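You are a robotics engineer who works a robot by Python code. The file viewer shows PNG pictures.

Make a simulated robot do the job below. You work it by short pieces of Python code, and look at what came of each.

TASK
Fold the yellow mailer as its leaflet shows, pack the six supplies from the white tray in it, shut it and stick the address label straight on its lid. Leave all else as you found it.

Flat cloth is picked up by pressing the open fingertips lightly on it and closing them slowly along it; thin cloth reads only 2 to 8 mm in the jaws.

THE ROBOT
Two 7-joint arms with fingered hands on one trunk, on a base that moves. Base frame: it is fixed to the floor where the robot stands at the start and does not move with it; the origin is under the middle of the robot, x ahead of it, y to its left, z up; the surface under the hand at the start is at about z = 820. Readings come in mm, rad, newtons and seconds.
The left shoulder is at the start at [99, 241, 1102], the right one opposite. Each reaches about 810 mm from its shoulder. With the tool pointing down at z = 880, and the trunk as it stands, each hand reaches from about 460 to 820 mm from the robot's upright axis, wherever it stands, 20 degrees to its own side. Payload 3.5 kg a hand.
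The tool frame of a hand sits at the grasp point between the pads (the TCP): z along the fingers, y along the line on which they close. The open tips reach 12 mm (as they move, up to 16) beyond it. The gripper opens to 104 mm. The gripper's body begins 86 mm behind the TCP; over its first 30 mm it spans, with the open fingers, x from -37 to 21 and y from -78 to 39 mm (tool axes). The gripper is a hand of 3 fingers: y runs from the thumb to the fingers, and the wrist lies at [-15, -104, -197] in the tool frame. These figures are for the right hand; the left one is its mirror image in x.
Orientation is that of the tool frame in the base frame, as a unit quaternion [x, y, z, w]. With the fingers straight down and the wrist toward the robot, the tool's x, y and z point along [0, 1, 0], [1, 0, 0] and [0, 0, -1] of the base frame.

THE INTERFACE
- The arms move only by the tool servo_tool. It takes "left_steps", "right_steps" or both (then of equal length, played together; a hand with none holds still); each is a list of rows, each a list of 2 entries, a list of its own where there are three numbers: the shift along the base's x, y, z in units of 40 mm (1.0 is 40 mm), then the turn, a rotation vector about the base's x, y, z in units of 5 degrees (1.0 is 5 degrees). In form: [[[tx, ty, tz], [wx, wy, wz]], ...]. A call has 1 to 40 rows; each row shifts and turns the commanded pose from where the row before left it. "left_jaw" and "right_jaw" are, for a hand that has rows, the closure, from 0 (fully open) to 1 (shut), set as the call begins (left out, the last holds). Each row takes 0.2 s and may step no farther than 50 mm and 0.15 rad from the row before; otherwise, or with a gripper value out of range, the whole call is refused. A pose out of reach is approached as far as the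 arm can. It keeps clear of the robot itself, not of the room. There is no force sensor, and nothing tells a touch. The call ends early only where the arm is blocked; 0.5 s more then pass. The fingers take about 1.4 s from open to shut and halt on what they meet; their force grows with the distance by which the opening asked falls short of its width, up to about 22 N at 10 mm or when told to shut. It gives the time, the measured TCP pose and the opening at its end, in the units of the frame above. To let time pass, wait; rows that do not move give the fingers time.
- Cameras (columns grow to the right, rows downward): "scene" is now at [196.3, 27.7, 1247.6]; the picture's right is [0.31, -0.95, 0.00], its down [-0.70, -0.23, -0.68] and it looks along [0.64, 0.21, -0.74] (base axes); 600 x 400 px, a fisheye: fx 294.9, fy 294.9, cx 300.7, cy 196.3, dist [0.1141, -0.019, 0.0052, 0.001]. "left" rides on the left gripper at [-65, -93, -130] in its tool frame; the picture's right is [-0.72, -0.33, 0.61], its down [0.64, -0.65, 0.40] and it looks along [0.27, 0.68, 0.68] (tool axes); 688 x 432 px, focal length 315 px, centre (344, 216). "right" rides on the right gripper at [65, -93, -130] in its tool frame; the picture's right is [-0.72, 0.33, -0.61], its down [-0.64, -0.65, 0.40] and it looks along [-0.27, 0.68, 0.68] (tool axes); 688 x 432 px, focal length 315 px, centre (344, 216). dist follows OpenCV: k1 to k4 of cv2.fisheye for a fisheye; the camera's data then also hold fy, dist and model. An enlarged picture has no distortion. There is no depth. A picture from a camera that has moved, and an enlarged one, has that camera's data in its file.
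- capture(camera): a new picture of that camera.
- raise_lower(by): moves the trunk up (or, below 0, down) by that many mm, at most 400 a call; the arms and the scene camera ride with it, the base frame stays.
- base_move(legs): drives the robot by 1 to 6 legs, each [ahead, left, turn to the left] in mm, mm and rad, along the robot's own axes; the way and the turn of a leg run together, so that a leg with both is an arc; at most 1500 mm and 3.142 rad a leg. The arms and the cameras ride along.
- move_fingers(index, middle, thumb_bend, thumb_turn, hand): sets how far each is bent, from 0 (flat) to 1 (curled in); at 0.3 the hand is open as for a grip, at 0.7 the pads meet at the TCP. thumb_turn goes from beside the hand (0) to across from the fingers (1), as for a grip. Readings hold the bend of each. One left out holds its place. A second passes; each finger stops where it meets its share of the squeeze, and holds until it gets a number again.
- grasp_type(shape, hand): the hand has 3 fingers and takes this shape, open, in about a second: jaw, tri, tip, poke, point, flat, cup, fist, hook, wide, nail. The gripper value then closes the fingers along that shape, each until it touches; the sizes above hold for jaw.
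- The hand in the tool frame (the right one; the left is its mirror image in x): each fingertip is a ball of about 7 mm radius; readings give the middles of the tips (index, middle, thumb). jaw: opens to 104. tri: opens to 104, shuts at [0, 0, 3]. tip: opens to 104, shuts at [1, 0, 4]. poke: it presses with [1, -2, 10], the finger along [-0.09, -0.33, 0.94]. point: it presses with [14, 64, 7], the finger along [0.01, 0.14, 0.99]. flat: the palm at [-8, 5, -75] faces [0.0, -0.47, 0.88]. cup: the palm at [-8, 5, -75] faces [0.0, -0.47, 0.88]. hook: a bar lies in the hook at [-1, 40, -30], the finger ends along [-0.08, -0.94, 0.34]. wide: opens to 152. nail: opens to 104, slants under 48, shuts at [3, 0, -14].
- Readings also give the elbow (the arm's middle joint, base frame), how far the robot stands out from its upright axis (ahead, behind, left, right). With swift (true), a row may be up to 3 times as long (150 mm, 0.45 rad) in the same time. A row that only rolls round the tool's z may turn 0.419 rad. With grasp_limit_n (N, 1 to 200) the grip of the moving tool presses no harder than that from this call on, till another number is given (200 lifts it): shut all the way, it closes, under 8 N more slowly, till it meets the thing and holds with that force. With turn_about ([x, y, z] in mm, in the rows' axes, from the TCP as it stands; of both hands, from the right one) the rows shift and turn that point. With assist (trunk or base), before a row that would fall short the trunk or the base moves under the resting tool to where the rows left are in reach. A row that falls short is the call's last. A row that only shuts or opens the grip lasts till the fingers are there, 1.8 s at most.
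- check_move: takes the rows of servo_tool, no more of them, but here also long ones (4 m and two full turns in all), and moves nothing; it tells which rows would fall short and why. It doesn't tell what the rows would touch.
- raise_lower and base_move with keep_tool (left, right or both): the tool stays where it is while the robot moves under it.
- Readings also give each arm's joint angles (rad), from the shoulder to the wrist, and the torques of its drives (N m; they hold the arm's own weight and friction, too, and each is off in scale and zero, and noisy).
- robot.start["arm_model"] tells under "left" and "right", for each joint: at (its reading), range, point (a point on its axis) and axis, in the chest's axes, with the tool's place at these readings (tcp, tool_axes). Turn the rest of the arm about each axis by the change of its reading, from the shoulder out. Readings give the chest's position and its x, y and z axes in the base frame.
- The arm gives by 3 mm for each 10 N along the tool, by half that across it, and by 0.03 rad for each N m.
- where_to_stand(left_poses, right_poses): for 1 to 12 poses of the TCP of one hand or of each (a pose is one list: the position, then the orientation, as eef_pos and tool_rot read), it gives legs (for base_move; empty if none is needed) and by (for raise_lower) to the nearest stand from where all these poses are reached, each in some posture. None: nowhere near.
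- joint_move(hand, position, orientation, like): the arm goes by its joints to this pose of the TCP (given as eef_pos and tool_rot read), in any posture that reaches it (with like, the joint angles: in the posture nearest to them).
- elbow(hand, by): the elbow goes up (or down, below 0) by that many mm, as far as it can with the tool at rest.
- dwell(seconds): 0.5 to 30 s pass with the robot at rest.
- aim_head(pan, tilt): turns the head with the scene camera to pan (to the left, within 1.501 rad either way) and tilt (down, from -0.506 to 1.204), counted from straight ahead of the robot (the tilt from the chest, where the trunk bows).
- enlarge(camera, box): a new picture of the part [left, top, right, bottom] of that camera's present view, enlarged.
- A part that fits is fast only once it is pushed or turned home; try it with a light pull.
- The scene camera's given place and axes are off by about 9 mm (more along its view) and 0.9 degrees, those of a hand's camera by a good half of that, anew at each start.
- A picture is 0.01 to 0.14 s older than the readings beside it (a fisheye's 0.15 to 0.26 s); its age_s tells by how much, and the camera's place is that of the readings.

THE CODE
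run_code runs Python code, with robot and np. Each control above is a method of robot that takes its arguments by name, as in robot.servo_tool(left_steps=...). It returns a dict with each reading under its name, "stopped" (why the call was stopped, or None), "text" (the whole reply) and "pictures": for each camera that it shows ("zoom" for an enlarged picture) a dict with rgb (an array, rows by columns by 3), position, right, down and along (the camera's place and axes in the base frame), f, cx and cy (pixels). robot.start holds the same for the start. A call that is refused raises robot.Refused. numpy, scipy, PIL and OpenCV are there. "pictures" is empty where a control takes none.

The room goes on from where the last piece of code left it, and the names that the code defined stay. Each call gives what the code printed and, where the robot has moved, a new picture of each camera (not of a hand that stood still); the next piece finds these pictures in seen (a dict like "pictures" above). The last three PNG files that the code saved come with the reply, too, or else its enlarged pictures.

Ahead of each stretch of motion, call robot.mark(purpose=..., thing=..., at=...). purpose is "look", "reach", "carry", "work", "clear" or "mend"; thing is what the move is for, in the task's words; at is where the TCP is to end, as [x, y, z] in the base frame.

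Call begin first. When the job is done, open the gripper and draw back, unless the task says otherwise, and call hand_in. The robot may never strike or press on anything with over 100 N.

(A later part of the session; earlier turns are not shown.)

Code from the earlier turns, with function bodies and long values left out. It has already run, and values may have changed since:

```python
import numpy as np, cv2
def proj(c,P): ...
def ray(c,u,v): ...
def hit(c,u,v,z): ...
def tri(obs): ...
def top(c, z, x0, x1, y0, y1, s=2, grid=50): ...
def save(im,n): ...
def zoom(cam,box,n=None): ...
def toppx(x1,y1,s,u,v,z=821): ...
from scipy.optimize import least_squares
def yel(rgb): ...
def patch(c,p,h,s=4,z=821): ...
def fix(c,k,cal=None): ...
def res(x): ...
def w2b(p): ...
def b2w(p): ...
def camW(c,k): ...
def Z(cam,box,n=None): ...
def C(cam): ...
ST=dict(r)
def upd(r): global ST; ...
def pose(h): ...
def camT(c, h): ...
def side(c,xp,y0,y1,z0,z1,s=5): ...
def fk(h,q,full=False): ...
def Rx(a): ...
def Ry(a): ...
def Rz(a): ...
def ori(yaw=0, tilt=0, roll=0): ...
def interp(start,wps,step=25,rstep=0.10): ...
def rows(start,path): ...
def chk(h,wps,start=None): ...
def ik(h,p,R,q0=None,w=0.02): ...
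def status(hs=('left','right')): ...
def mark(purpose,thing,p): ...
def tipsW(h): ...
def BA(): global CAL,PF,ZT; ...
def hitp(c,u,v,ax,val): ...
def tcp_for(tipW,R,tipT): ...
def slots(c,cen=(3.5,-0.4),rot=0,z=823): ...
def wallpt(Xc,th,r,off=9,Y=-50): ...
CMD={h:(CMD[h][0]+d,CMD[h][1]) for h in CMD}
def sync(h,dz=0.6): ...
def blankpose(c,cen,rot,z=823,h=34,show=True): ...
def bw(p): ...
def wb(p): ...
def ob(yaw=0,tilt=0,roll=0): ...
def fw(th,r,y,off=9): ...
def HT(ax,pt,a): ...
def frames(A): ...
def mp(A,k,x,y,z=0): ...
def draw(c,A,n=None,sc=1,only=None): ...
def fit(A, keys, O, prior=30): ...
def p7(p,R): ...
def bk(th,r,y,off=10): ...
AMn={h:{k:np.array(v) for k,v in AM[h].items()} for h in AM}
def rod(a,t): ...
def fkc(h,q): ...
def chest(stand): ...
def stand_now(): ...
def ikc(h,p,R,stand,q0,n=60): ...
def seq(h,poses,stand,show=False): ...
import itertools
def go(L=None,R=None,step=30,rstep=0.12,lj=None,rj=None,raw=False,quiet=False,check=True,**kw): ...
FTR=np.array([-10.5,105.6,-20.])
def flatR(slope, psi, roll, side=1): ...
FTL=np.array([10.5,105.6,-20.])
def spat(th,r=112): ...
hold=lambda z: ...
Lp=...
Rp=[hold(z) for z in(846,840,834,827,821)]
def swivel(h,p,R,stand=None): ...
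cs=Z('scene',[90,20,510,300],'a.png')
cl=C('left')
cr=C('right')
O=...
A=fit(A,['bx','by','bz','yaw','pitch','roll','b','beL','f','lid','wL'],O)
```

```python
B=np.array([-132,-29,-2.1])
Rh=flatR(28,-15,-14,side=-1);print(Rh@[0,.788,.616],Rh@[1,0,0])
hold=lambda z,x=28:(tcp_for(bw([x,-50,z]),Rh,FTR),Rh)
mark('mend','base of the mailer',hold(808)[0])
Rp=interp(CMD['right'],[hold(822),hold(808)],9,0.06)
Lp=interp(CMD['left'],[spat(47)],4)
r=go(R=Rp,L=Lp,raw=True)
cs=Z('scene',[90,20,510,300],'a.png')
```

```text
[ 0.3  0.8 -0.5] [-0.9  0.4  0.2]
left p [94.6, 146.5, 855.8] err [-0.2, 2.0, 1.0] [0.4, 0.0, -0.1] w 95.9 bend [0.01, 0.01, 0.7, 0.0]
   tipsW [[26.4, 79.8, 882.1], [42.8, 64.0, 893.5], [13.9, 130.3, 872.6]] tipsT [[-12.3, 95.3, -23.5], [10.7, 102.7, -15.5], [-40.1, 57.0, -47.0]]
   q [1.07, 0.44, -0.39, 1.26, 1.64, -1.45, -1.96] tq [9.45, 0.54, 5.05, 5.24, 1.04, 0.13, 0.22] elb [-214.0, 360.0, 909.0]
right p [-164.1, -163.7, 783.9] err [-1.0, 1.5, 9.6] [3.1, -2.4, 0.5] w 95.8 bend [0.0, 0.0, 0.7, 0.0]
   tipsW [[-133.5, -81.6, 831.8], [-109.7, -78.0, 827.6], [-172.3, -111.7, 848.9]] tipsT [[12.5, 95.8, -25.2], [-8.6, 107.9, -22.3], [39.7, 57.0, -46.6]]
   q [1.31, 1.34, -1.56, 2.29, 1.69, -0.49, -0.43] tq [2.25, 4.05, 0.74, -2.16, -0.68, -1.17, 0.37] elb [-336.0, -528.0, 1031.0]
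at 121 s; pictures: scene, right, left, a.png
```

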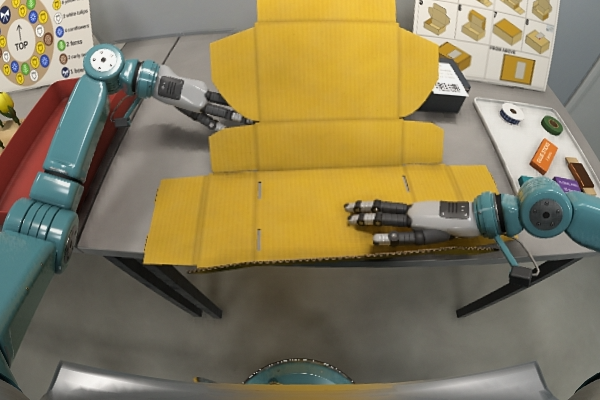

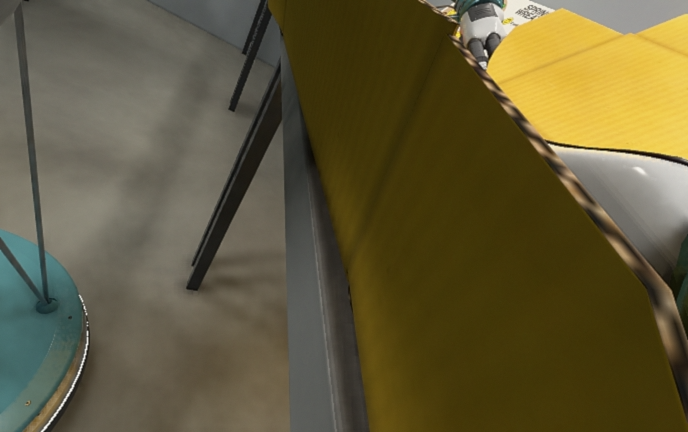

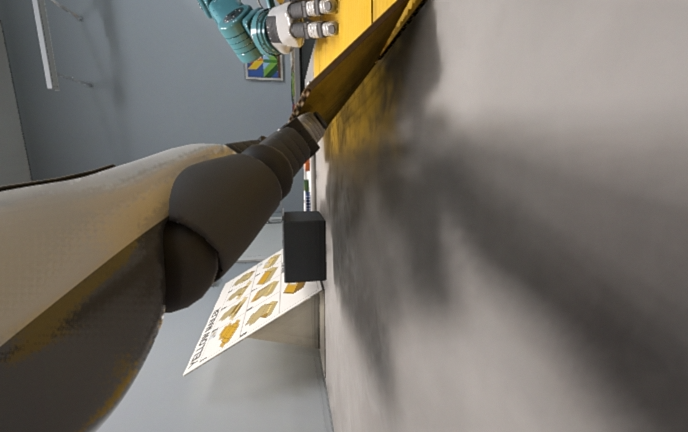

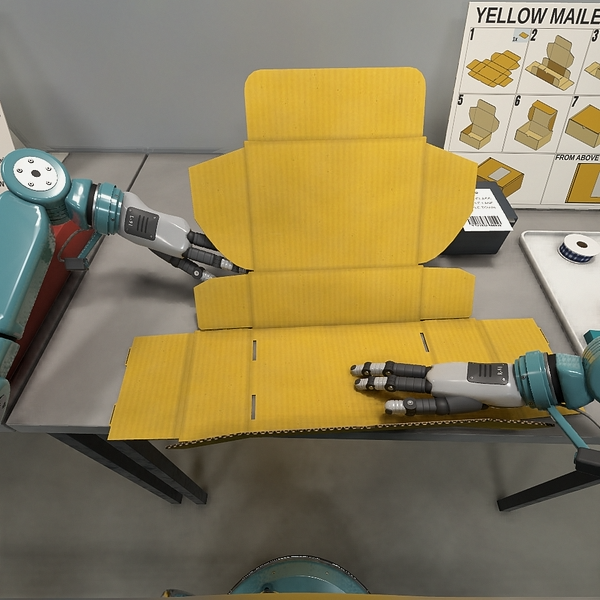

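```python
cl=C('left');cr=C('right')
A.update(b=40,pitch=0,roll=0,bx=-125,by=-55,bz=821.5,beL=0,lid=0,yaw=3,wL=15)
O=[(cs,197,328,'beL',90,206),(cs,194,287,'beL',150,207.5),(cs,475,276,'beR',150,-207.5),(cs,470,317,'beR',90,-206),(cs,135,337,'iL',79,302),(cs,107,439,'iL',-79,302),(cs,532,318,'iR',79,-302),(cs,254,350,'base',44.5,125.3),(cs,253,407,'base',-44.5,125.3),(cs,425,341,'base',44.5,-125.3),(cs,189,167,'wL',300,193),(cs,478,163,'wR',300,-193),(cs,246,140,'lid',331,119),(cs,426,137,'lid',331,-119),
 (cs,555,425,'feR',-150,-207.5),(cs,165,447,'feL',-150,207.5),(cs,347,428,'f',-167.5,0),(cr,645,290,'feR',-162,-183)]
A=fit(A,['bx','by','yaw','pitch','bz','b','beL','f','lid','wL','feR'],O);B=np.array([A['bx'],A['by'],A['yaw']])
draw(cs,A,'b.png');print(wb(tipsW('left')),wb(tipsW('right')),wb(cr['position']),wb(mp(A,'feR',-150,-207.5)))
```

```text
{'bx': np.float64(-108.6), 'by': np.float64(-62.1), 'yaw': np.float64(4.3), 'pitch': np.float64(-0.6), 'bz': np.float64(822.9), 'b': np.float64(47.7), 'beL': np.float64(8.5), 'f': np.float64(71.8), 'lid': np.float64(3.0), 'wL': np.float64(13.1), 'feR': np.float64(-5.4)} res [2.5, 0.3, -0.5, -0.4, -0.1, -1.1, 0.1, -2.1, 0.6, -0.5, 2.3, 1.3, -0.6, 0.5, 0.8, 0.1, 0.9, -0.3, 0.1, 1.0, 0.3, -0.0, 0.1, -0.9, -0.4, 1.5, 0.3, 0.1, -0.3, -0.7, 2.1, 1.1, 21.0, -0.7, -0.1, -0.3]
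[[145.3 131.3 882.1]
 [160.4 114.3 893.5]
 [136.6 182.6 872.6]] [[-26.4 -17.6 831.8]
 [ -2.3 -15.8 827.6]
 [-67.3 -44.7 848.9]] [-150.3 -190.4  899.6] [-112.5 -207.1  882. ]
at 121 s; pictures: b.png
```

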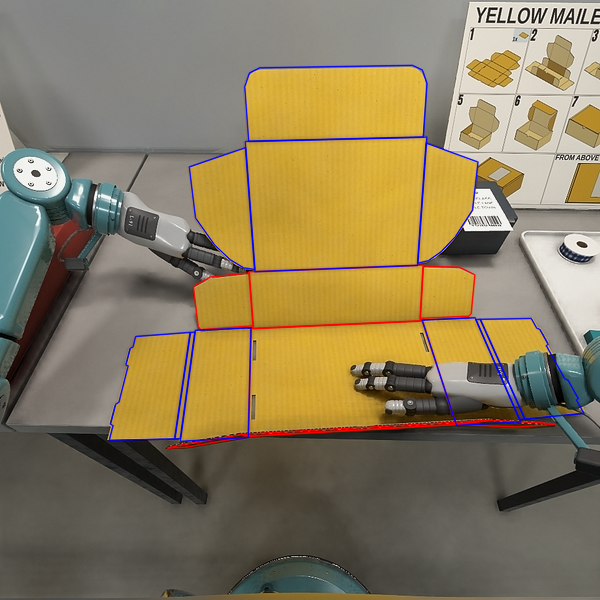

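```python
mark('work','back wall of the mailer',spat(140)[0])
Lp=interp(CMD['left'],[spat(t) for t in(55,63,71,79,87,95,102)],18,0.13)
r=go(L=Lp,raw=True)
cs=Z('scene',[90,0,510,280],'a.png')
```

```text
left p [35.9, 72.2, 918.0] err [-0.7, 2.1, 1.0] [0.1, -0.0, -0.3] w 95.9 bend [0.01, 0.01, 0.7, 0.0]
   tipsW [[-47.6, 17.7, 914.7], [-37.7, 0.6, 932.7], [-45.4, 68.8, 899.8]] tipsT [[-13.0, 95.8, -24.8], [11.2, 102.0, -15.3], [-40.3, 55.8, -47.1]]
   q [0.9, 0.46, -0.38, 1.78, 1.6, -1.27, -2.04] tq [7.51, 1.16, 4.3, 4.65, 0.78, 0.16, 0.15] elb [-249.0, 366.0, 872.0]
at 123 s; pictures: scene, left, a.png
```

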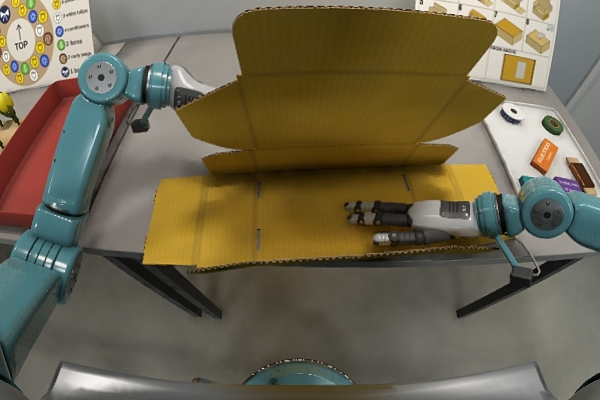

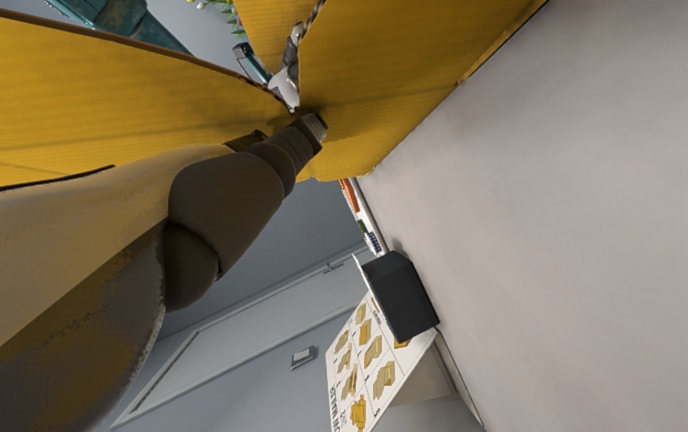

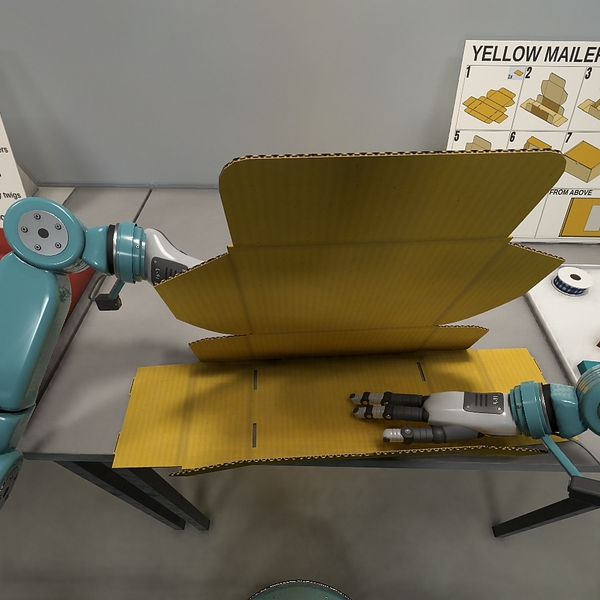

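```python
Lp=interp(CMD['left'],[spat(t,r_) for t,r_ in[(110,111),(118,110),(126,109),(133,108),(140,107),(146,106)]],18,0.13)
r=go(L=Lp,raw=True)
cr=C('right');cs=Z('scene',[60,60,540,380],'a.png');save(cr['rgb'],'b.png');print(wb(tipsW('left')),wb(tipsW('right')))
```

```text
left p [-29.0, 57.0, 896.0] err [4.3, 4.8, 8.1] [-0.4, 0.7, -0.6] w 0.2 bend [0.0, 0.02, 0.72, 0.0]
   tipsW [[-108.9, -1.7, 882.0], [-99.8, -18.9, 897.8], [-105.3, 45.8, 876.9]] tipsT [[-10.9, 96.3, -24.8], [11.2, 102.1, -14.6], [-30.5, 57.7, -45.3]]
   q [0.68, 0.54, -0.4, 2.14, 1.39, -1.14, -1.93] tq [-0.12, -0.53, -9.85, 5.1, 1.72, -2.74, 0.32] elb [-303.0, 384.0, 849.0]
[[  4.3  60.2 882. ]
 [ 12.   42.4 897.8]
 [ 11.3 107.3 876.9]] [[-26.4 -16.9 835. ]
 [ -2.9 -17.5 827.3]
 [-67.7 -44.1 851.1]]
at 125 s; pictures: scene, left, a.png, b.png
```

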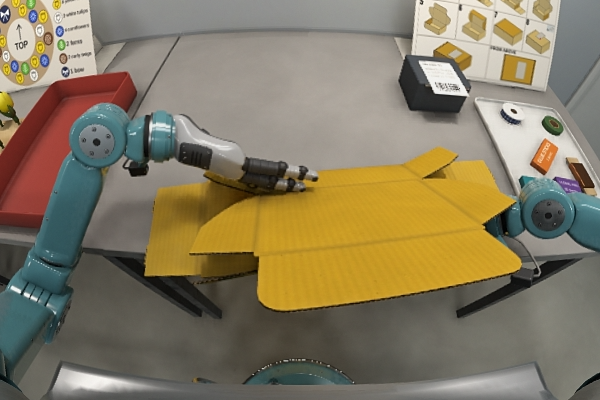

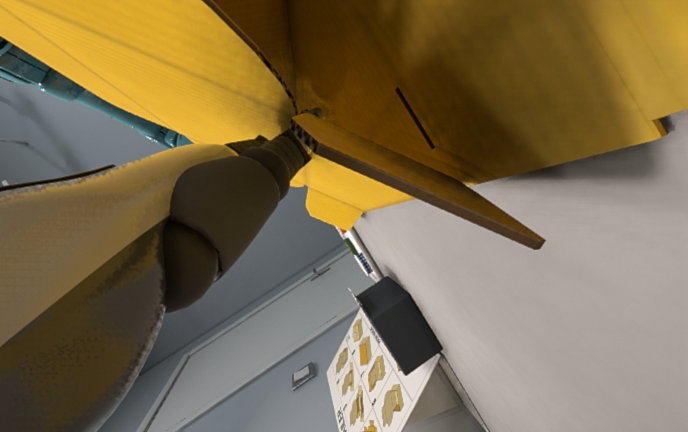

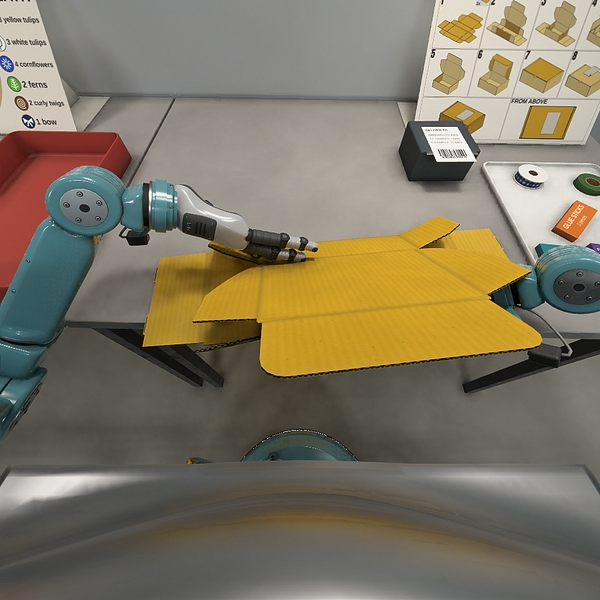

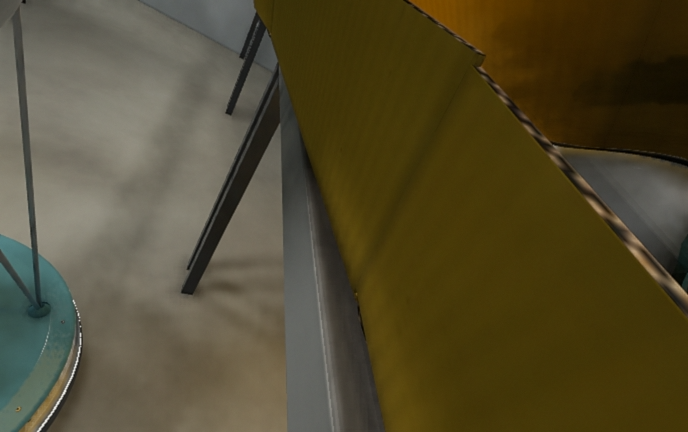

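```python
crm,csm=cr,cs;clm=C('left')
Lp=interp(CMD['left'],[spat(t,r_) for t,r_ in[(138,108),(128,110),(118,112),(108,112),(98,112),(88,112),(78,112),(68,112),(60,112)]],20,0.13)
r=go(L=Lp,raw=True)
cs=Z('scene',[90,0,510,290],'a.png')
```

```text
left p [94.8, 118.2, 878.5] err [0.6, -0.7, -0.3] [-0.2, -0.0, -0.3] w 0.2 bend [0.0, 0.01, 0.32, 0.0]
   tipsW [[22.8, 51.8, 897.0], [38.4, 35.9, 910.7], [12.0, 102.3, 881.6]] tipsT [[-11.8, 95.9, -24.3], [11.5, 103.1, -14.7], [-41.2, 56.8, -46.8]]
   q [1.02, 0.45, -0.4, 1.42, 1.63, -1.32, -1.99] tq [8.94, 1.12, 4.84, 4.3, 0.51, 0.54, 0.11] elb [-223.0, 362.0, 895.0]
at 128 s; pictures: scene, left, a.png
```

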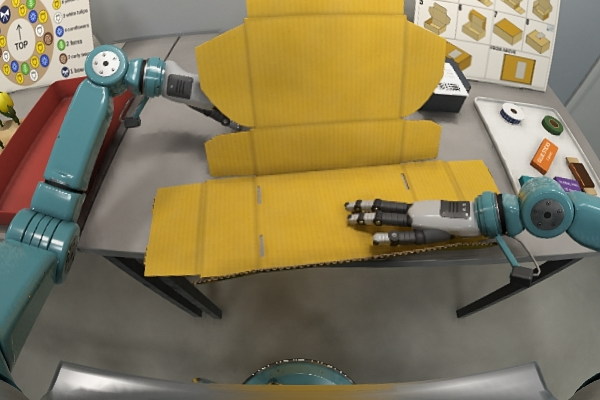

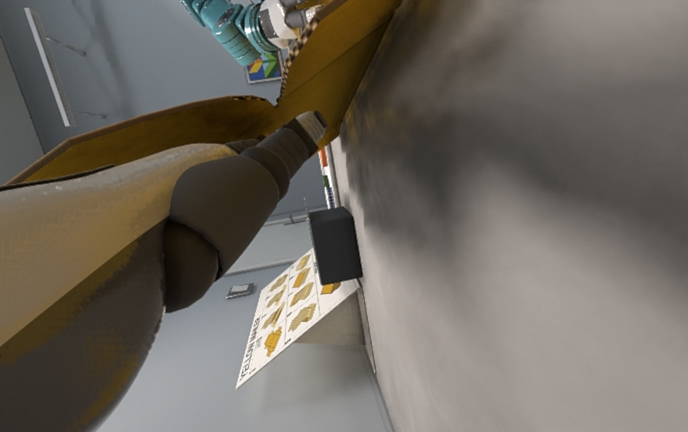

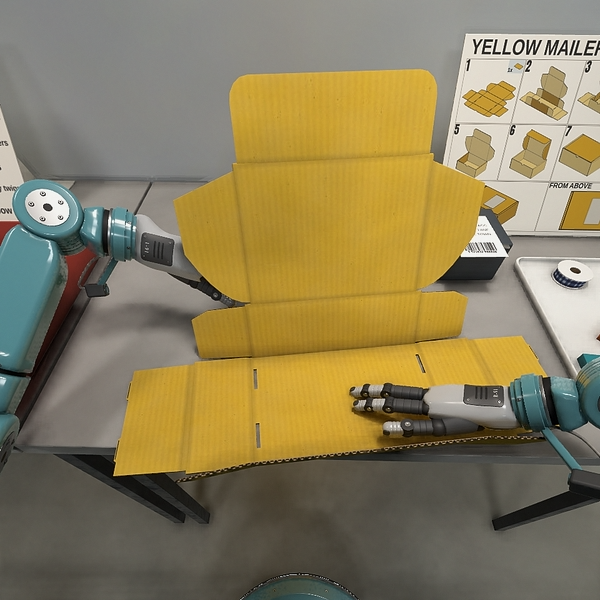

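```python
cl=C('left')
A.update(b=60,pitch=0,bz=821.5,beL=0,beR=0,wL=10)
O=[(cs,200,358,'beL',90,206),(cs,192,322,'beL',150,207.5),(cs,467,297,'beR',150,-207.5),(cs,461,335,'beR',90,-206),(cs,133,371,'iL',79,302),(cs,113,475,'iL',-79,302),(cs,521,336,'iR',79,-302),(cs,255,378,'base',44.5,125.3),(cs,258,436,'base',-44.5,125.3),(cs,420,363,'base',44.5,-125.3),(cs,173,199,'wL',300,193),(cs,486,184,'wR',300,-193),(cs,233,163,'lid',331,119),(cs,433,153,'lid',331,-119),(cs,247,304,'b',167,123),(cs,419,291,'b',167,-123),(cl,277,104,'b',167,125)]
A=fit(A,['bx','by','yaw','b','beL','beR','lid','wL','wR'],O);B=np.array([A['bx'],A['by'],A['yaw']])
draw(cs,A,'a.png');print(wb(tipsW('left')))
Ts=frames(A);print([(np.linalg.inv(Ts['lid'])@[*t,1])[:3] for t in tipsW('left')])
A2=dict(A);A2.update(b=140,beL=-40,beR=-30,lid=0)
O=[(csm,193,321,'wL',300,193),(csm,262,322,'lid',331,119),(csm,505,305,'lid',331,-119),(csm,459,224,'beR',150,-207.5),(csm,439,217,'beR',90,-206),(csm,408,238,'b',167,-128),(clm,541,243,'beL',90,206),(clm,298,118,'beL',150,207.5),(csm,531,270,'wR',300,-193)]
A2=fit(A2,['b','beL','beR','lid','wL','wR'],O);draw(csm,A2,'b.png');draw(clm,A2,'c.png')
```

```text
{'bx': np.float64(-109.7), 'by': np.float64(-62.4), 'yaw': np.float64(7.4), 'b': np.float64(64.0), 'beL': np.float64(-0.2), 'beR': np.float64(-3.0), 'lid': np.float64(0.6), 'wL': np.float64(7.2), 'wR': np.float64(0.5)} res [-0.0, 0.3, -1.7, -1.3, 1.5, 0.5, -1.4, -0.6, 2.6, -0.7, 1.9, -0.3, -2.8, 0.1, -0.2, 0.3, -0.6, -2.1, -0.7, 0.0, 0.3, 1.2, -0.0, -1.4, 0.4, 2.5, 0.3, 2.7, 1.4, 0.5, -1.7, 0.3, 2.5, -0.8]
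[[146.2  96.1 897. ]
 [159.6  78.3 910.7]
 [142.  147.5 881.6]]
[array([178.9,  96.1, -22.9]), array([197.1,  78.3, -29.2]), array([163.2, 147.5, -25.8])]
{'b': np.float64(153.2), 'beL': np.float64(-22.6), 'beR': np.float64(-24.3), 'lid': np.float64(-10.9), 'wL': np.float64(4.4), 'wR': np.float64(-11.8)} res [0.8, -0.2, -2.7, 1.8, -20.6, -5.4, -1.0, 4.0, -1.4, -1.0, 8.9, 16.7, 0.4, 8.4, 30.7, 0.0, -4.9, 0.0]
at 128 s; pictures: a.png, b.png, c.png
```

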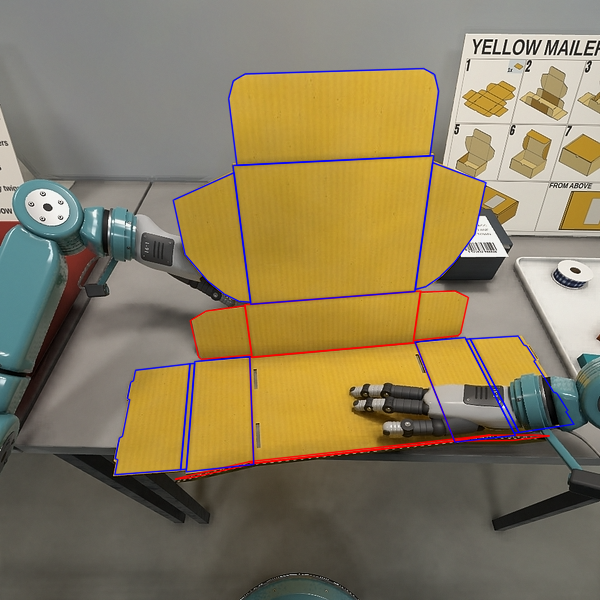

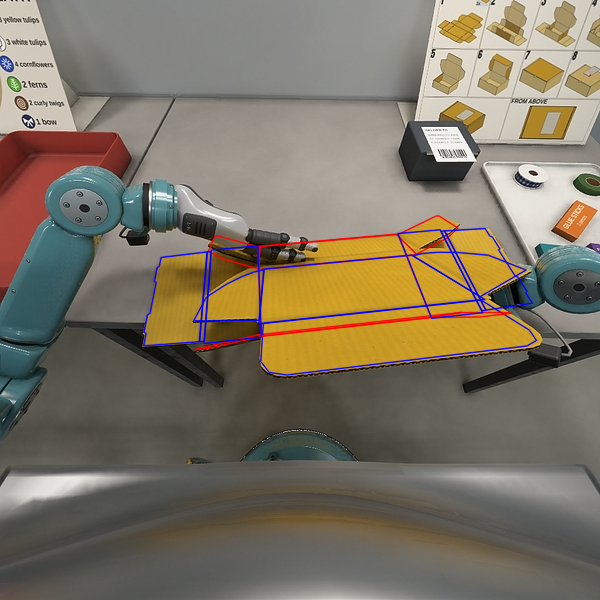

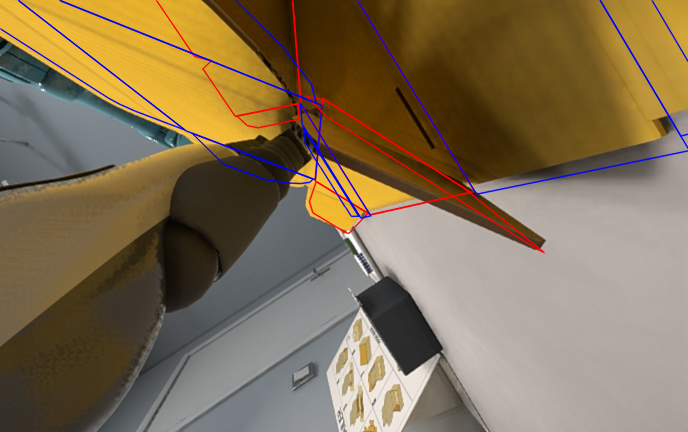

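```python
def hs(pitch,ytilt,yaw,side=1):
    # hand from the side: side=+1 left hand, z toward -Y pitched down; tool y toward +X, ytilt>0 raises the fingers' side; yaw>0 turns z toward +X
    p,w=np.radians([pitch,yaw]);z=np.array([np.cos(p)*np.sin(w),-side*np.cos(p)*np.cos(w),-np.sin(p)])
    y=np.array([np.cos(w),side*np.sin(w),0.]);u=np.cross(z,y);u=u if u[2]>0 else -u
    y=y*np.cos(np.radians(ytilt))+u*np.sin(np.radians(ytilt))
    return Rz(B[2])@np.stack([np.cross(y,z),y,z],1)
def earpt(wall,side,e,s,r,off=9.5,ang=None):
    a=np.radians(A[wall] if ang is None else ang);sg=1 if wall=='b' else -1
    u=np.array([sg*np.cos(a),0,np.sin(a)]);n=np.array([-sg*np.sin(a),0,np.cos(a)]);yv=np.array([0,side,0.]);e=np.radians(e)
    return bw(np.array([sg*84,side*127.5,821.5])+r*u+s*(np.cos(e)*yv+np.sin(e)*n)+off*(np.sin(e)*yv-np.cos(e)*n))
T70=np.array([0,-42,2.5]);F70=np.array([2,42,4.])
def backear(side,e,s=55,r=35,off=9.5):
    R=hs(18,np.interp(e,[60,135],[0,-10]),0,side);return (tcp_for(earpt('b',side,e,s,r,off),R,T70),R)
def frontear(side,e,s=55,r=42,off=9.5):
    R=hs(22,np.interp(e,[60,135],[0,8]),0,side);return (tcp_for(earpt('f',side,e,s,r,off),R,F70*[side,1,1]),R)
A['f']=71
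def flap(side,phi,r,x,off=9):
    a=np.radians(phi);return bw([x,side*(131.5+r*np.cos(a)+off*np.sin(a)),821.5+r*np.sin(a)-off*np.cos(a)])
Rq=flatR(22,-15,0)
Lposes=[backear(1,-10),backear(1,90),backear(1,135),frontear(1,-20),frontear(1,90),frontear(1,135),(tcp_for(bw([-62,265,795]),Rq,FTL),Rq),(tcp_for(flap(1,45,140,0),Rq,FTL),Rq),(tcp_for(flap(1,90,145,0),Rq,FTL),Rq),(bw([0,120,930]),ob(-90,5)),(bw([0,128,850]),ob(-90,0))]
res_=[]
for st in itertools.product((-700,-660,-620,-580),(-90,-50,-6),(0.7,7),(1180,1130,1085)):
    ml=seq('left',Lposes,st);mr=min(seq('right',[CMD['right']],st));res_.append((round(min(min(ml),mr),2),round(mr,2),st,np.round(ml,1).tolist()))
[print('  ',x) for x in sorted(res_,reverse=True)[:12]]
[print('  ',x) for x in res_ if x[2][3]==1085 and x[2][2]==0.7]
```

```text
(np.float64(0.34), np.float64(0.78), (-620, -90, 7, 1180), [0.5, 0.7, 0.7, 0.3, 0.4, 0.5, 0.8, 0.7, 0.7, 0.7, 0.8])
   (np.float64(0.33), np.float64(1.08), (-660, -50, 0.7, 1180), [0.5, 0.7, 0.7, 0.3, 0.5, 0.5, 0.9, 0.8, 0.7, 0.7, 0.8])
   (np.float64(0.3), np.float64(0.89), (-620, -90, 0.7, 1180), [0.7, 0.8, 0.8, 0.3, 0.4, 0.4, 0.8, 0.7, 0.6, 0.7, 0.8])
   (np.float64(0.29), np.float64(1.02), (-660, -6, 0.7, 1180), [0.6, 0.7, 0.7, 0.3, 0.4, 0.5, 0.9, 0.8, 0.6, 0.7, 0.7])
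   (np.float64(0.29), np.float64(0.78), (-620, -50, 7, 1180), [0.6, 0.7, 0.7, 0.3, 0.4, 0.4, 0.9, 0.8, 0.6, 0.8, 0.8])
   (np.float64(0.27), np.float64(0.81), (-620, -6, 7, 1180), [0.5, 0.7, 0.7, 0.3, 0.4, 0.5, 0.8, 0.7, 0.6, 0.7, 0.6])
   (np.float64(0.27), np.float64(0.62), (-580, -90, 7, 1180), [0.7, 0.8, 0.8, 0.3, 0.3, 0.4, 0.8, 0.7, 0.5, 0.7, 0.8])
   (np.float64(0.25), np.float64(0.89), (-620, -50, 0.7, 1180), [0.7, 0.8, 0.8, 0.2, 0.3, 0.4, 0.9, 0.7, 0.5, 0.8, 0.8])
   (np.float64(0.24), np.float64(0.72), (-580, -90, 0.7, 1180), [0.8, 0.9, 0.9, 0.2, 0.3, 0.3, 0.8, 0.7, 0.4, 0.6, 0.7])
   (np.float64(0.23), np.float64(1.07), (-700, -50, 0.7, 1130), [0.5, 0.8, 0.7, 0.2, 0.4, 0.4, 0.9, 0.7, 0.8, 0.7, 0.8])
   (np.float64(0.23), np.float64(0.76), (-660, -90, 7, 1130), [0.6, 0.8, 0.7, 0.2, 0.4, 0.4, 0.8, 0.7, 0.8, 0.7, 0.8])
   (np.float64(0.22), np.float64(0.91), (-620, -6, 0.7, 1180), [0.7, 0.8, 0.7, 0.2, 0.3, 0.4, 0.8, 0.6, 0.5, 0.6, 0.6])
   (np.float64(0.13), np.float64(0.93), (-700, -90, 0.7, 1085), [0.8, 0.9, 0.9, 0.1, 0.3, 0.3, 0.7, 0.6, 0.7, 0.6, 0.7])
   (np.float64(0.07), np.float64(0.93), (-700, -50, 0.7, 1085), [0.8, 0.9, 0.8, 0.1, 0.3, 0.3, 0.8, 0.7, 0.7, 0.7, 0.7])
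   (np.float64(0.03), np.float64(0.95), (-700, -6, 0.7, 1085), [0.7, 0.9, 0.8, 0.0, 0.2, 0.3, 0.7, 0.7, 0.6, 0.7, 0.8])
   (np.float64(0.03), np.float64(0.74), (-660, -90, 0.7, 1085), [0.9, 0.9, 0.9, 0.0, 0.2, 0.2, 0.8, 0.8, 0.6, 0.7, 0.7])
   (np.float64(-0.18), np.float64(0.74), (-660, -50, 0.7, 1085), [0.9, 0.8, 0.9, -0.2, 0.1, 0.1, 0.7, 0.7, 0.5, 0.6, 0.6])
   (np.float64(-0.44), np.float64(0.76), (-660, -6, 0.7, 1085), [0.8, 0.8, 0.8, -0.4, 0.1, 0.1, 0.5, 0.6, 0.5, 0.6, 0.6])
   (np.float64(-0.25), np.float64(0.56), (-620, -90, 0.7, 1085), [1.0, 0.7, 0.7, -0.2, 0.1, 0.0, 0.7, 0.6, 0.4, 0.7, 0.7])
   (np.float64(-0.72), np.float64(0.56), (-620, -50, 0.7, 1085), [0.9, 0.7, 0.7, -0.7, 0.0, 0.0, 0.5, 0.5, 0.4, 0.1, 0.1])
   (np.float64(-1.03), np.float64(0.59), (-620, -6, 0.7, 1085), [0.9, 0.6, 0.7, -1.0, -0.1, 0.0, 0.4, 0.4, 0.3, 0.5, 0.5])
   (np.float64(-0.5), np.float64(0.4), (-580, -90, 0.7, 1085), [1.0, 0.5, 0.5, -0.5, -0.3, -0.4, 0.6, 0.5, 0.3, 0.5, 0.5])
   (np.float64(-0.98), np.float64(0.4), (-580, -50, 0.7, 1085), [0.9, 0.5, 0.5, -1.0, -0.6, -0.5, 0.4, 0.4, 0.2, 0.5, 0.5])
   (np.float64(-1.48), np.float64(0.43), (-580, -6, 0.7, 1085), [0.8, 0.5, 0.5, -1.5, -0.8, -0.5, 0.3, 0.3, 0.1, 0.1, 0.0])
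at 128 s; pictures: none, as the robot has not moved
```

```python
pre=backear(1,-18,s=62);pre=(pre[0]+Rz(B[2])@[4,45,12],pre[1])
mark('reach','back left ear of the mailer',backear(1,-8)[0])
p0,R_=CMD['left']
Rm=flatR(22,5,62)
r=go(L=[(p0+Rz(B[2])@[10,70,8],R_),(tcp_for(bw([165,235,900]),Rm,FTL),Rm)],step=30,quiet=True)
upd(robot.grasp_type(shape='jaw',hand='left'))
r=upd(robot.raise_lower(by=95,keep_tool='both'));print(r['stopped'],r['text'].split('time_s')[0])
r=upd(robot.base_move(legs=[[-104,-44,0]],keep_tool='both'));print(r['stopped'],r['text'].split('time_s')[0],stand_now())
status();print(wb(tipsW('right')))
cs=Z('scene',[130,20,470,260],'a.png');draw(cs,A,'b.png')
```

```text
None 
None  (np.float64(-568.7022152992344), np.float64(-17.686978865904926), np.float64(0.8817617323057599), 1178.3)
left p [86.9, 279.3, 882.1] err [0.7, 1.2, -0.7] [0.1, 0.0, -0.1] w 97.8 bend [0.3, 0.3, 0.34, 0.97]
   tipsW [[57.2, 229.5, 874.0], [64.0, 223.4, 887.8], [117.9, 329.5, 883.3]] tipsT [[-5.4, 58.2, 3.5], [11.1, 59.6, 2.9], [0.3, -59.0, 1.2]]
   q [1.18, 0.47, -0.36, 0.47, 1.63, -1.51, -2.83] tq [9.72, 1.8, 2.83, 4.92, 0.59, 0.03, 0.12] elb [-249.0, 354.0, 1057.0]
right p [-162.4, -162.5, 785.8] err [0.7, 2.6, 11.5] [3.1, -2.7, 0.7] w 95.8 bend [0.0, 0.0, 0.7, 0.0]
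   tipsW [[-132.4, -80.3, 833.9], [-107.0, -78.9, 827.5], [-171.1, -110.6, 850.8]] tipsT [[12.5, 95.8, -25.2], [-11.2, 106.0, -20.9], [39.7, 57.0, -46.6]]
   q [1.12, 1.04, -1.6, 1.86, 1.92, -0.42, -0.78] tq [2.6, 6.52, -1.46, -3.54, -1.04, -1.26, 0.4] elb [-340.0, -501.0, 1075.0]
[[-24.8 -14.8 833.9]
 [  0.5 -16.7 827.5]
 [-67.1 -39.8 850.8]]
at 135 s; pictures: scene, left, a.png, b.png
```

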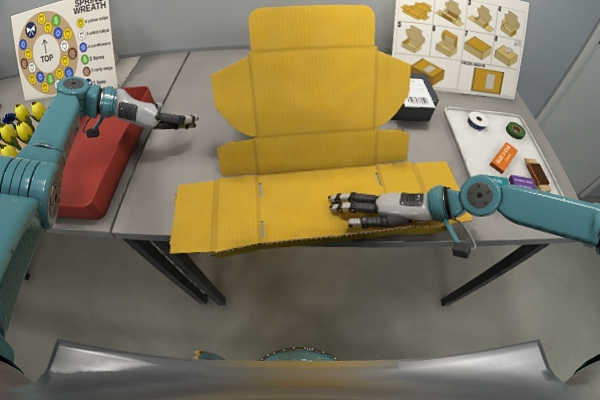

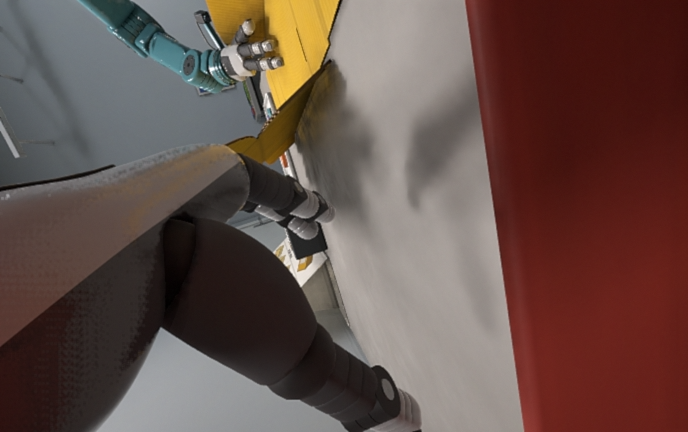

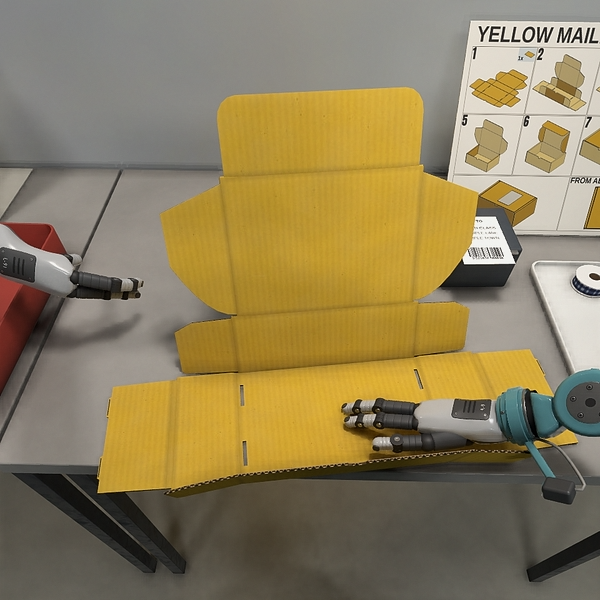

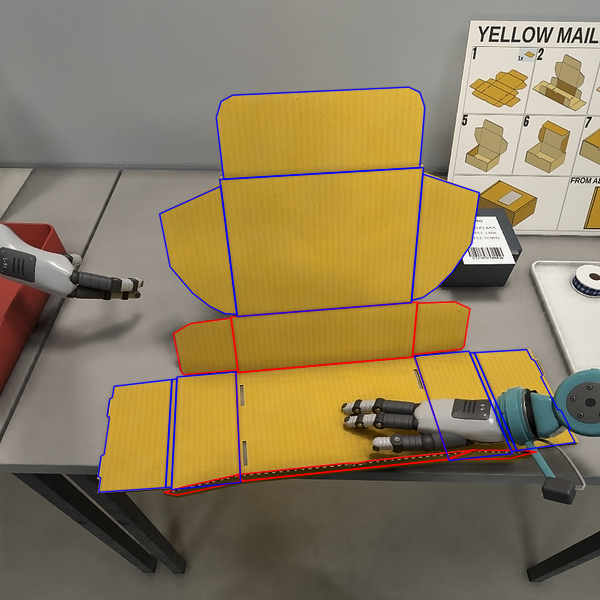

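```python
sync('left',0)
print(C('left')['position'])
W1=[(CMD['left'][0]+[-25,-25,45],CMD['left'][1]),(bw([135,265,945]),ob(-80,25)),(pre[0]+[0,5,25],pre[1])]
r=go(L=W1,step=25,rstep=0.14,lj=0.33)
r=upd(robot.base_move(legs=[[-72,-30,0]],keep_tool='both'));print(r['stopped'],r['text'].split('time_s')[0],stand_now())
status();print(wb(tipsW('right')))
cs=Z('scene',[150,20,450,240],'a.png');draw(cs,A,'b.png');cl=C('left');draw(cl,A,'c.png')
```

```text
[ 12.7 424.8 904.6]
left p [30.9, 194.6, 878.2] err [1.3, 0.9, -0.2] [0.1, -0.0, 0.3] w 69.5 bend [0.43, 0.43, 0.44, 0.99]
   tipsW [[73.0, 194.3, 882.9], [73.6, 199.7, 866.5], [-11.1, 185.5, 877.5]] tipsT [[-6.3, 41.7, 4.2], [11.0, 43.0, 4.3], [-0.4, -42.8, 3.4]]
   q [0.52, 0.5, -0.2, 1.32, 1.7, -0.79, 0.14] tq [6.84, 3.72, 4.09, 5.82, 0.42, 0.35, 0.05] elb [-380.0, 365.0, 935.0]
None  (np.float64(-644.09892532917), np.float64(-50.54662153988683), np.float64(0.9390575118188423), 1177.7)
left p [31.0, 194.7, 878.4] err [1.4, 1.0, 0.0] [0.1, -0.0, 0.3] w 69.5 bend [0.43, 0.43, 0.44, 0.99]
   tipsW [[73.1, 194.4, 883.1], [73.7, 199.9, 866.7], [-10.9, 185.6, 877.7]] tipsT [[-6.3, 41.7, 4.2], [11.0, 43.0, 4.3], [-0.4, -42.8, 3.4]]
   q [0.87, 0.4, -0.18, 0.73, 1.76, -0.95, -0.16] tq [8.65, 3.02, 2.81, 5.82, 0.53, 0.16, 0.07] elb [-364.0, 309.0, 983.0]
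right p [-160.1, -160.5, 786.5] err [3.1, 4.6, 12.2] [3.6, -3.0, 0.5] w 95.8 bend [0.0, 0.0, 0.7, 0.0]
   tipsW [[-130.0, -78.8, 835.4], [-106.1, -76.2, 827.5], [-168.9, -109.0, 851.8]] tipsT [[12.5, 95.8, -25.2], [-9.7, 106.0, -18.9], [39.7, 57.0, -46.6]]
   q [1.14, 0.82, -1.5, 1.58, 1.98, -0.55, -0.83] tq [9.41, 3.0, 4.69, 1.44, 0.17, 0.15, 0.08] elb [-370.0, -486.0, 1053.0]
[[-22.2 -13.6 835.4]
 [  1.8 -14.2 827.5]
 [-64.8 -38.5 851.8]]
at 146 s; pictures: scene, left, a.png, b.png, c.png
```

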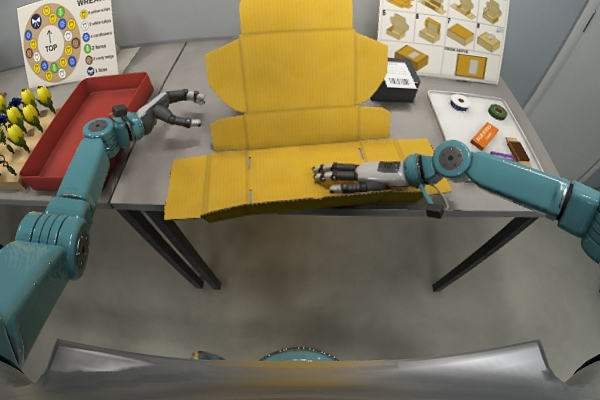

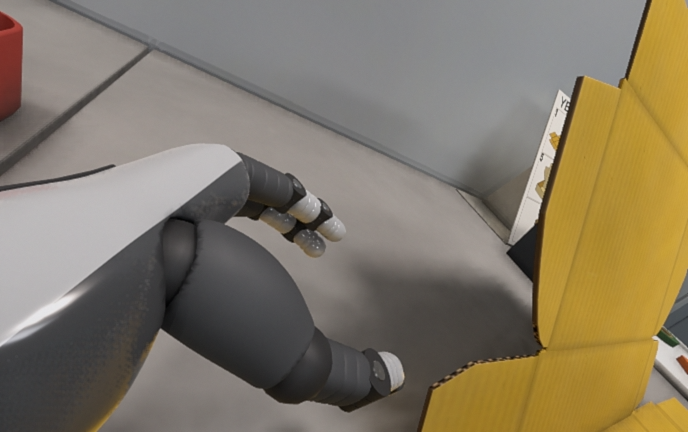

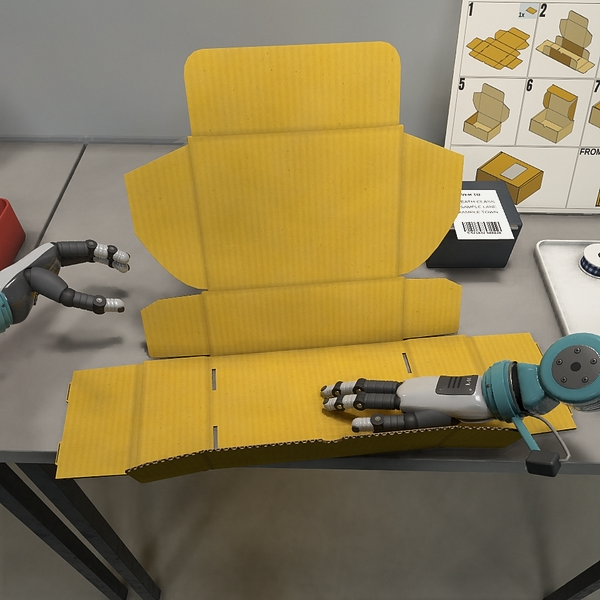

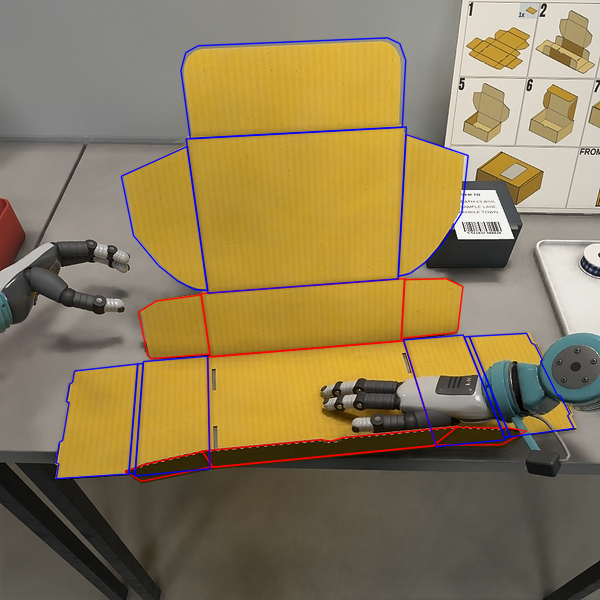

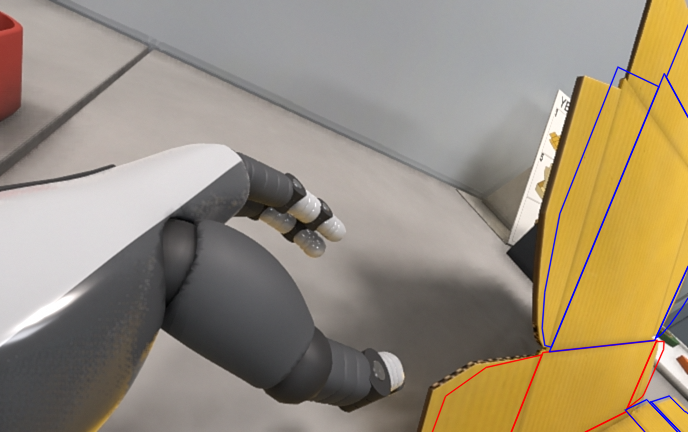

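```python
O=[(cs,150,358,'beL',90,206),(cs,141,310,'beL',150,207.5),(cs,461,285,'beR',150,-207.5),(cs,73,371,'iL',79,302),(cs,54,478,'iL',-79,302),(cs,529,333,'iR',79,-302),(cs,214,379,'base',44.5,125.3),(cs,215,437,'base',-44.5,125.3),(cs,407,363,'base',44.5,-125.3),(cs,124,174,'wL',300,193),(cs,464,155,'wR',300,-193),(cs,189,137,'lid',331,119),(cs,403,125,'lid',331,-119),
 (cl,543,349,'b',167,125),(cl,431,388,'beL',150,207.5),(cl,473,363,'beL',162,183),(cl,580,77,'wL',300,193),(cl,622,80,'lid',331,119),(cs,125,471,'feL',-150,207.5),(cs,207,450,'f',-167.5,128),(cs,331,441,'f',-167.5,0)]
A=fit(A,['bx','by','yaw','b','beL','beR','lid','wL','wR','f','feL'],O);B=np.array([A['bx'],A['by'],A['yaw']])
Lp=[backear(1,e,s) for e,s in[(-14,62),(-5,58),(10,56),(25,55),(40,55),(55,55),(70,55),(85,55),(100,53),(113,51),(125,49),(135,47)]]
print(chk('left',Lp)['text'])
```

```text
{'bx': np.float64(-110.0), 'by': np.float64(-62.9), 'yaw': np.float64(7.4), 'b': np.float64(62.0), 'beL': np.float64(-4.6), 'beR': np.float64(-6.8), 'lid': np.float64(-2.9), 'wL': np.float64(8.6), 'wR': np.float64(1.9), 'f': np.float64(70.9), 'feL': np.float64(-5.8)} res [0.7, -2.0, -0.8, 0.5, -0.2, 0.6, 1.9, 0.2, 2.7, 0.9, -1.8, 0.6, -0.5, 1.0, 0.0, 1.3, -0.7, 0.4, 0.5, 1.1, 0.1, 0.7, -0.3, 2.6, -1.2, 3.1, -2.1, 0.9, 1.7, -3.8, 1.9, -3.6, -0.1, -5.3, 0.1, -0.2, 0.5, -0.1, -4.4, 1.5, 1.6, -1.8]
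every row is in reach
left fingertips at the last pose, as now bent (base frame): [[617.0, 375.0, 862.0], [616.0, 380.0, 846.0], [534.0, 391.0, 871.0]]
at 146 s; pictures: scene
```

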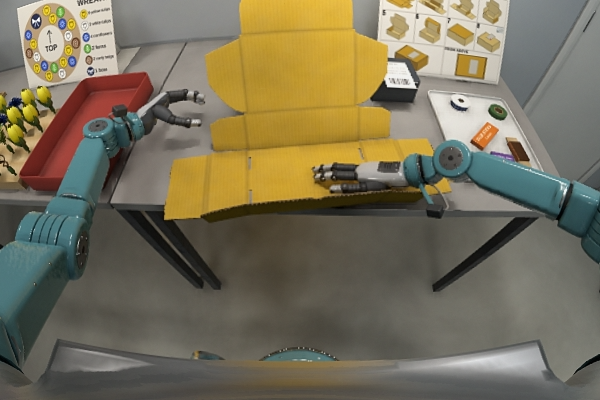

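```python
sync('left',0);CMD['right']=pose('right')
mark('work','back left ear of the mailer',Lp[-1][0])
p0,R_=CMD['right']
P=interp(CMD['left'],[(Lp[0][0]+Rz(B[2])@[4,30,4],Lp[0][1])]+Lp,20,0.12)
r=go(L=P,R=interp(CMD['right'],[(p0-[0,0,13],R_)],7),raw=True)
cl=C('left');cs=Z('scene',[170,60,330,230],'a.png')
```

```text
left p [-19.3, 54.4, 865.4] err [-1.2, -1.1, 0.4] [0.2, -0.1, -0.1] w 69.6 bend [0.43, 0.43, 0.44, 0.99]
   tipsW [[23.0, 56.2, 863.2], [20.7, 61.2, 846.7], [-60.3, 43.5, 871.7]] tipsT [[-6.3, 41.7, 4.2], [11.0, 43.0, 4.3], [-0.4, -42.8, 3.4]]
   q [0.62, 0.36, -0.41, 1.35, 1.29, -0.65, 0.65] tq [7.82, 0.84, 3.79, 5.46, 0.27, 0.58, -0.03] elb [-419.0, 291.0, 928.0]
right p [-159.0, -159.9, 781.9] err [1.1, 0.6, 8.4] [1.8, -1.6, 0.1] w 0.0 bend [0.0, 0.0, 0.7, 0.0]
   tipsW [[-130.4, -79.7, 834.1], [-104.6, -76.7, 828.5], [-169.8, -110.5, 848.6]] tipsT [[12.5, 95.8, -25.2], [-11.0, 107.3, -20.3], [39.7, 57.0, -46.6]]
   q [1.09, 0.81, -1.44, 1.55, 2.03, -0.54, -0.93] tq [5.48, 5.17, 0.85, -0.8, -0.77, -0.67, 0.16] elb [-376.0, -487.0, 1040.0]
at 150 s; pictures: scene, right, left, a.png
```

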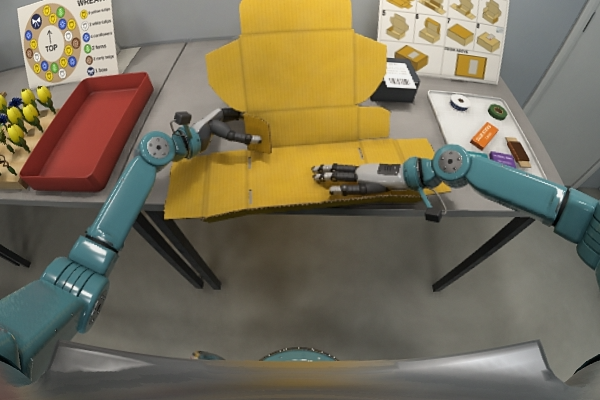

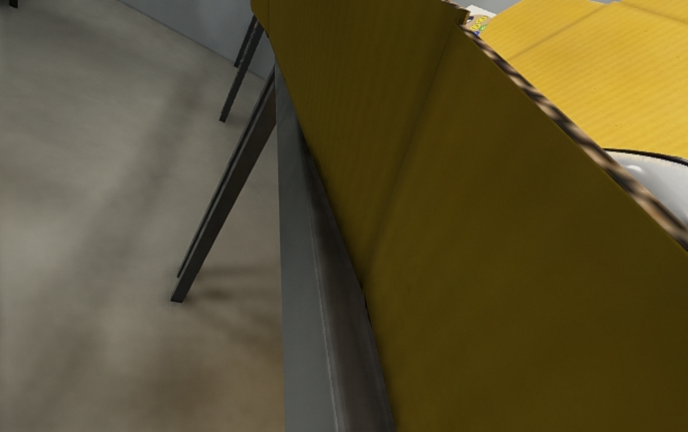

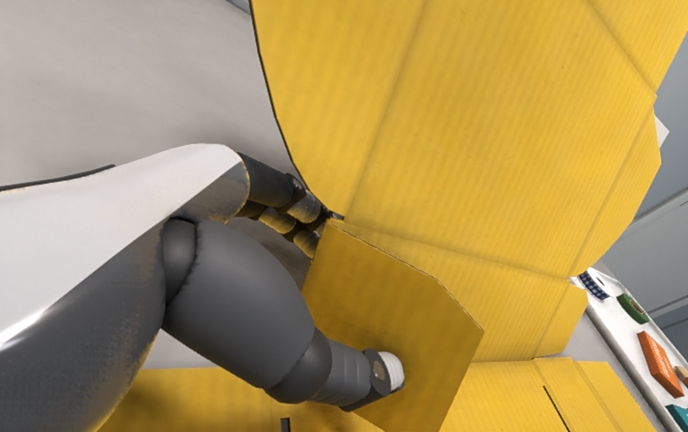

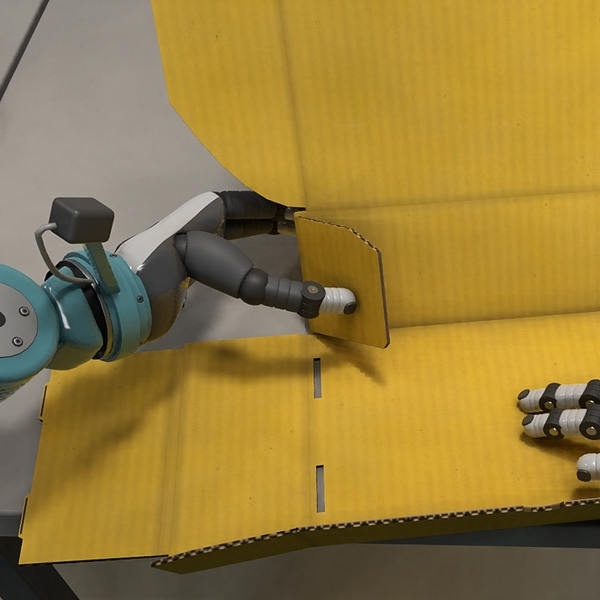

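```python
Rp_=hs(18,-20,0,1);pin=(bw([103,93,864]),Rp_)
r=go(L=interp(CMD['left'],[pin],4,0.05)+[pin]*2,raw=True,lj=0.92)
zoom('left',[200,100,560,400],'a.png')
Lb=[backear(1,e,s) for e,s in[(135,47),(120,50),(105,53),(90,55),(75,56),(60,57),(48,58)]]
P=interp(CMD['left'],[Lb[0]],4,0.05)+interp(Lb[0],Lb[1:],20,0.12)
r=go(L=P,raw=True,lj=0.33)
cl=C('left');cs=Z('scene',[170,60,330,230],'b.png')
```

```text
left p [-20.4, 43.3, 864.3] err [-0.5, 0.7, 0.3] [-0.2, -0.1, 0.2] w 28.1 bend [0.7, 0.67, 0.54, 1.0]
   tipsW [[-9.0, 42.2, 865.3], [-12.1, 45.7, 849.0], [-43.8, 34.2, 872.1]] tipsT [[-5.4, 9.9, 2.2], [11.2, 13.1, 3.4], [-0.4, -26.1, 3.2]]
   q [0.63, 0.35, -0.44, 1.39, 1.09, -0.73, 0.98] tq [7.74, 0.64, 3.88, 5.51, 0.26, 0.52, -0.04] elb [-416.0, 283.0, 930.0]
left p [-23.2, 125.7, 868.4] err [0.5, 0.2, -2.0] [-0.1, -0.1, 0.2] w 68.4 bend [0.43, 0.43, 0.44, 0.99]
   tipsW [[19.4, 125.7, 873.4], [18.8, 130.3, 857.6], [-65.4, 117.8, 868.2]] tipsT [[-6.5, 42.3, 3.9], [10.0, 42.3, 4.3], [-0.5, -42.8, 2.2]]
   q [0.58, 0.42, -0.26, 1.25, 1.65, -0.74, 0.14] tq [7.7, 2.08, 3.94, 5.73, 0.4, 0.35, 0.05] elb [-432.0, 309.0, 932.0]
at 154 s; pictures: scene, left, a.png, b.png
```

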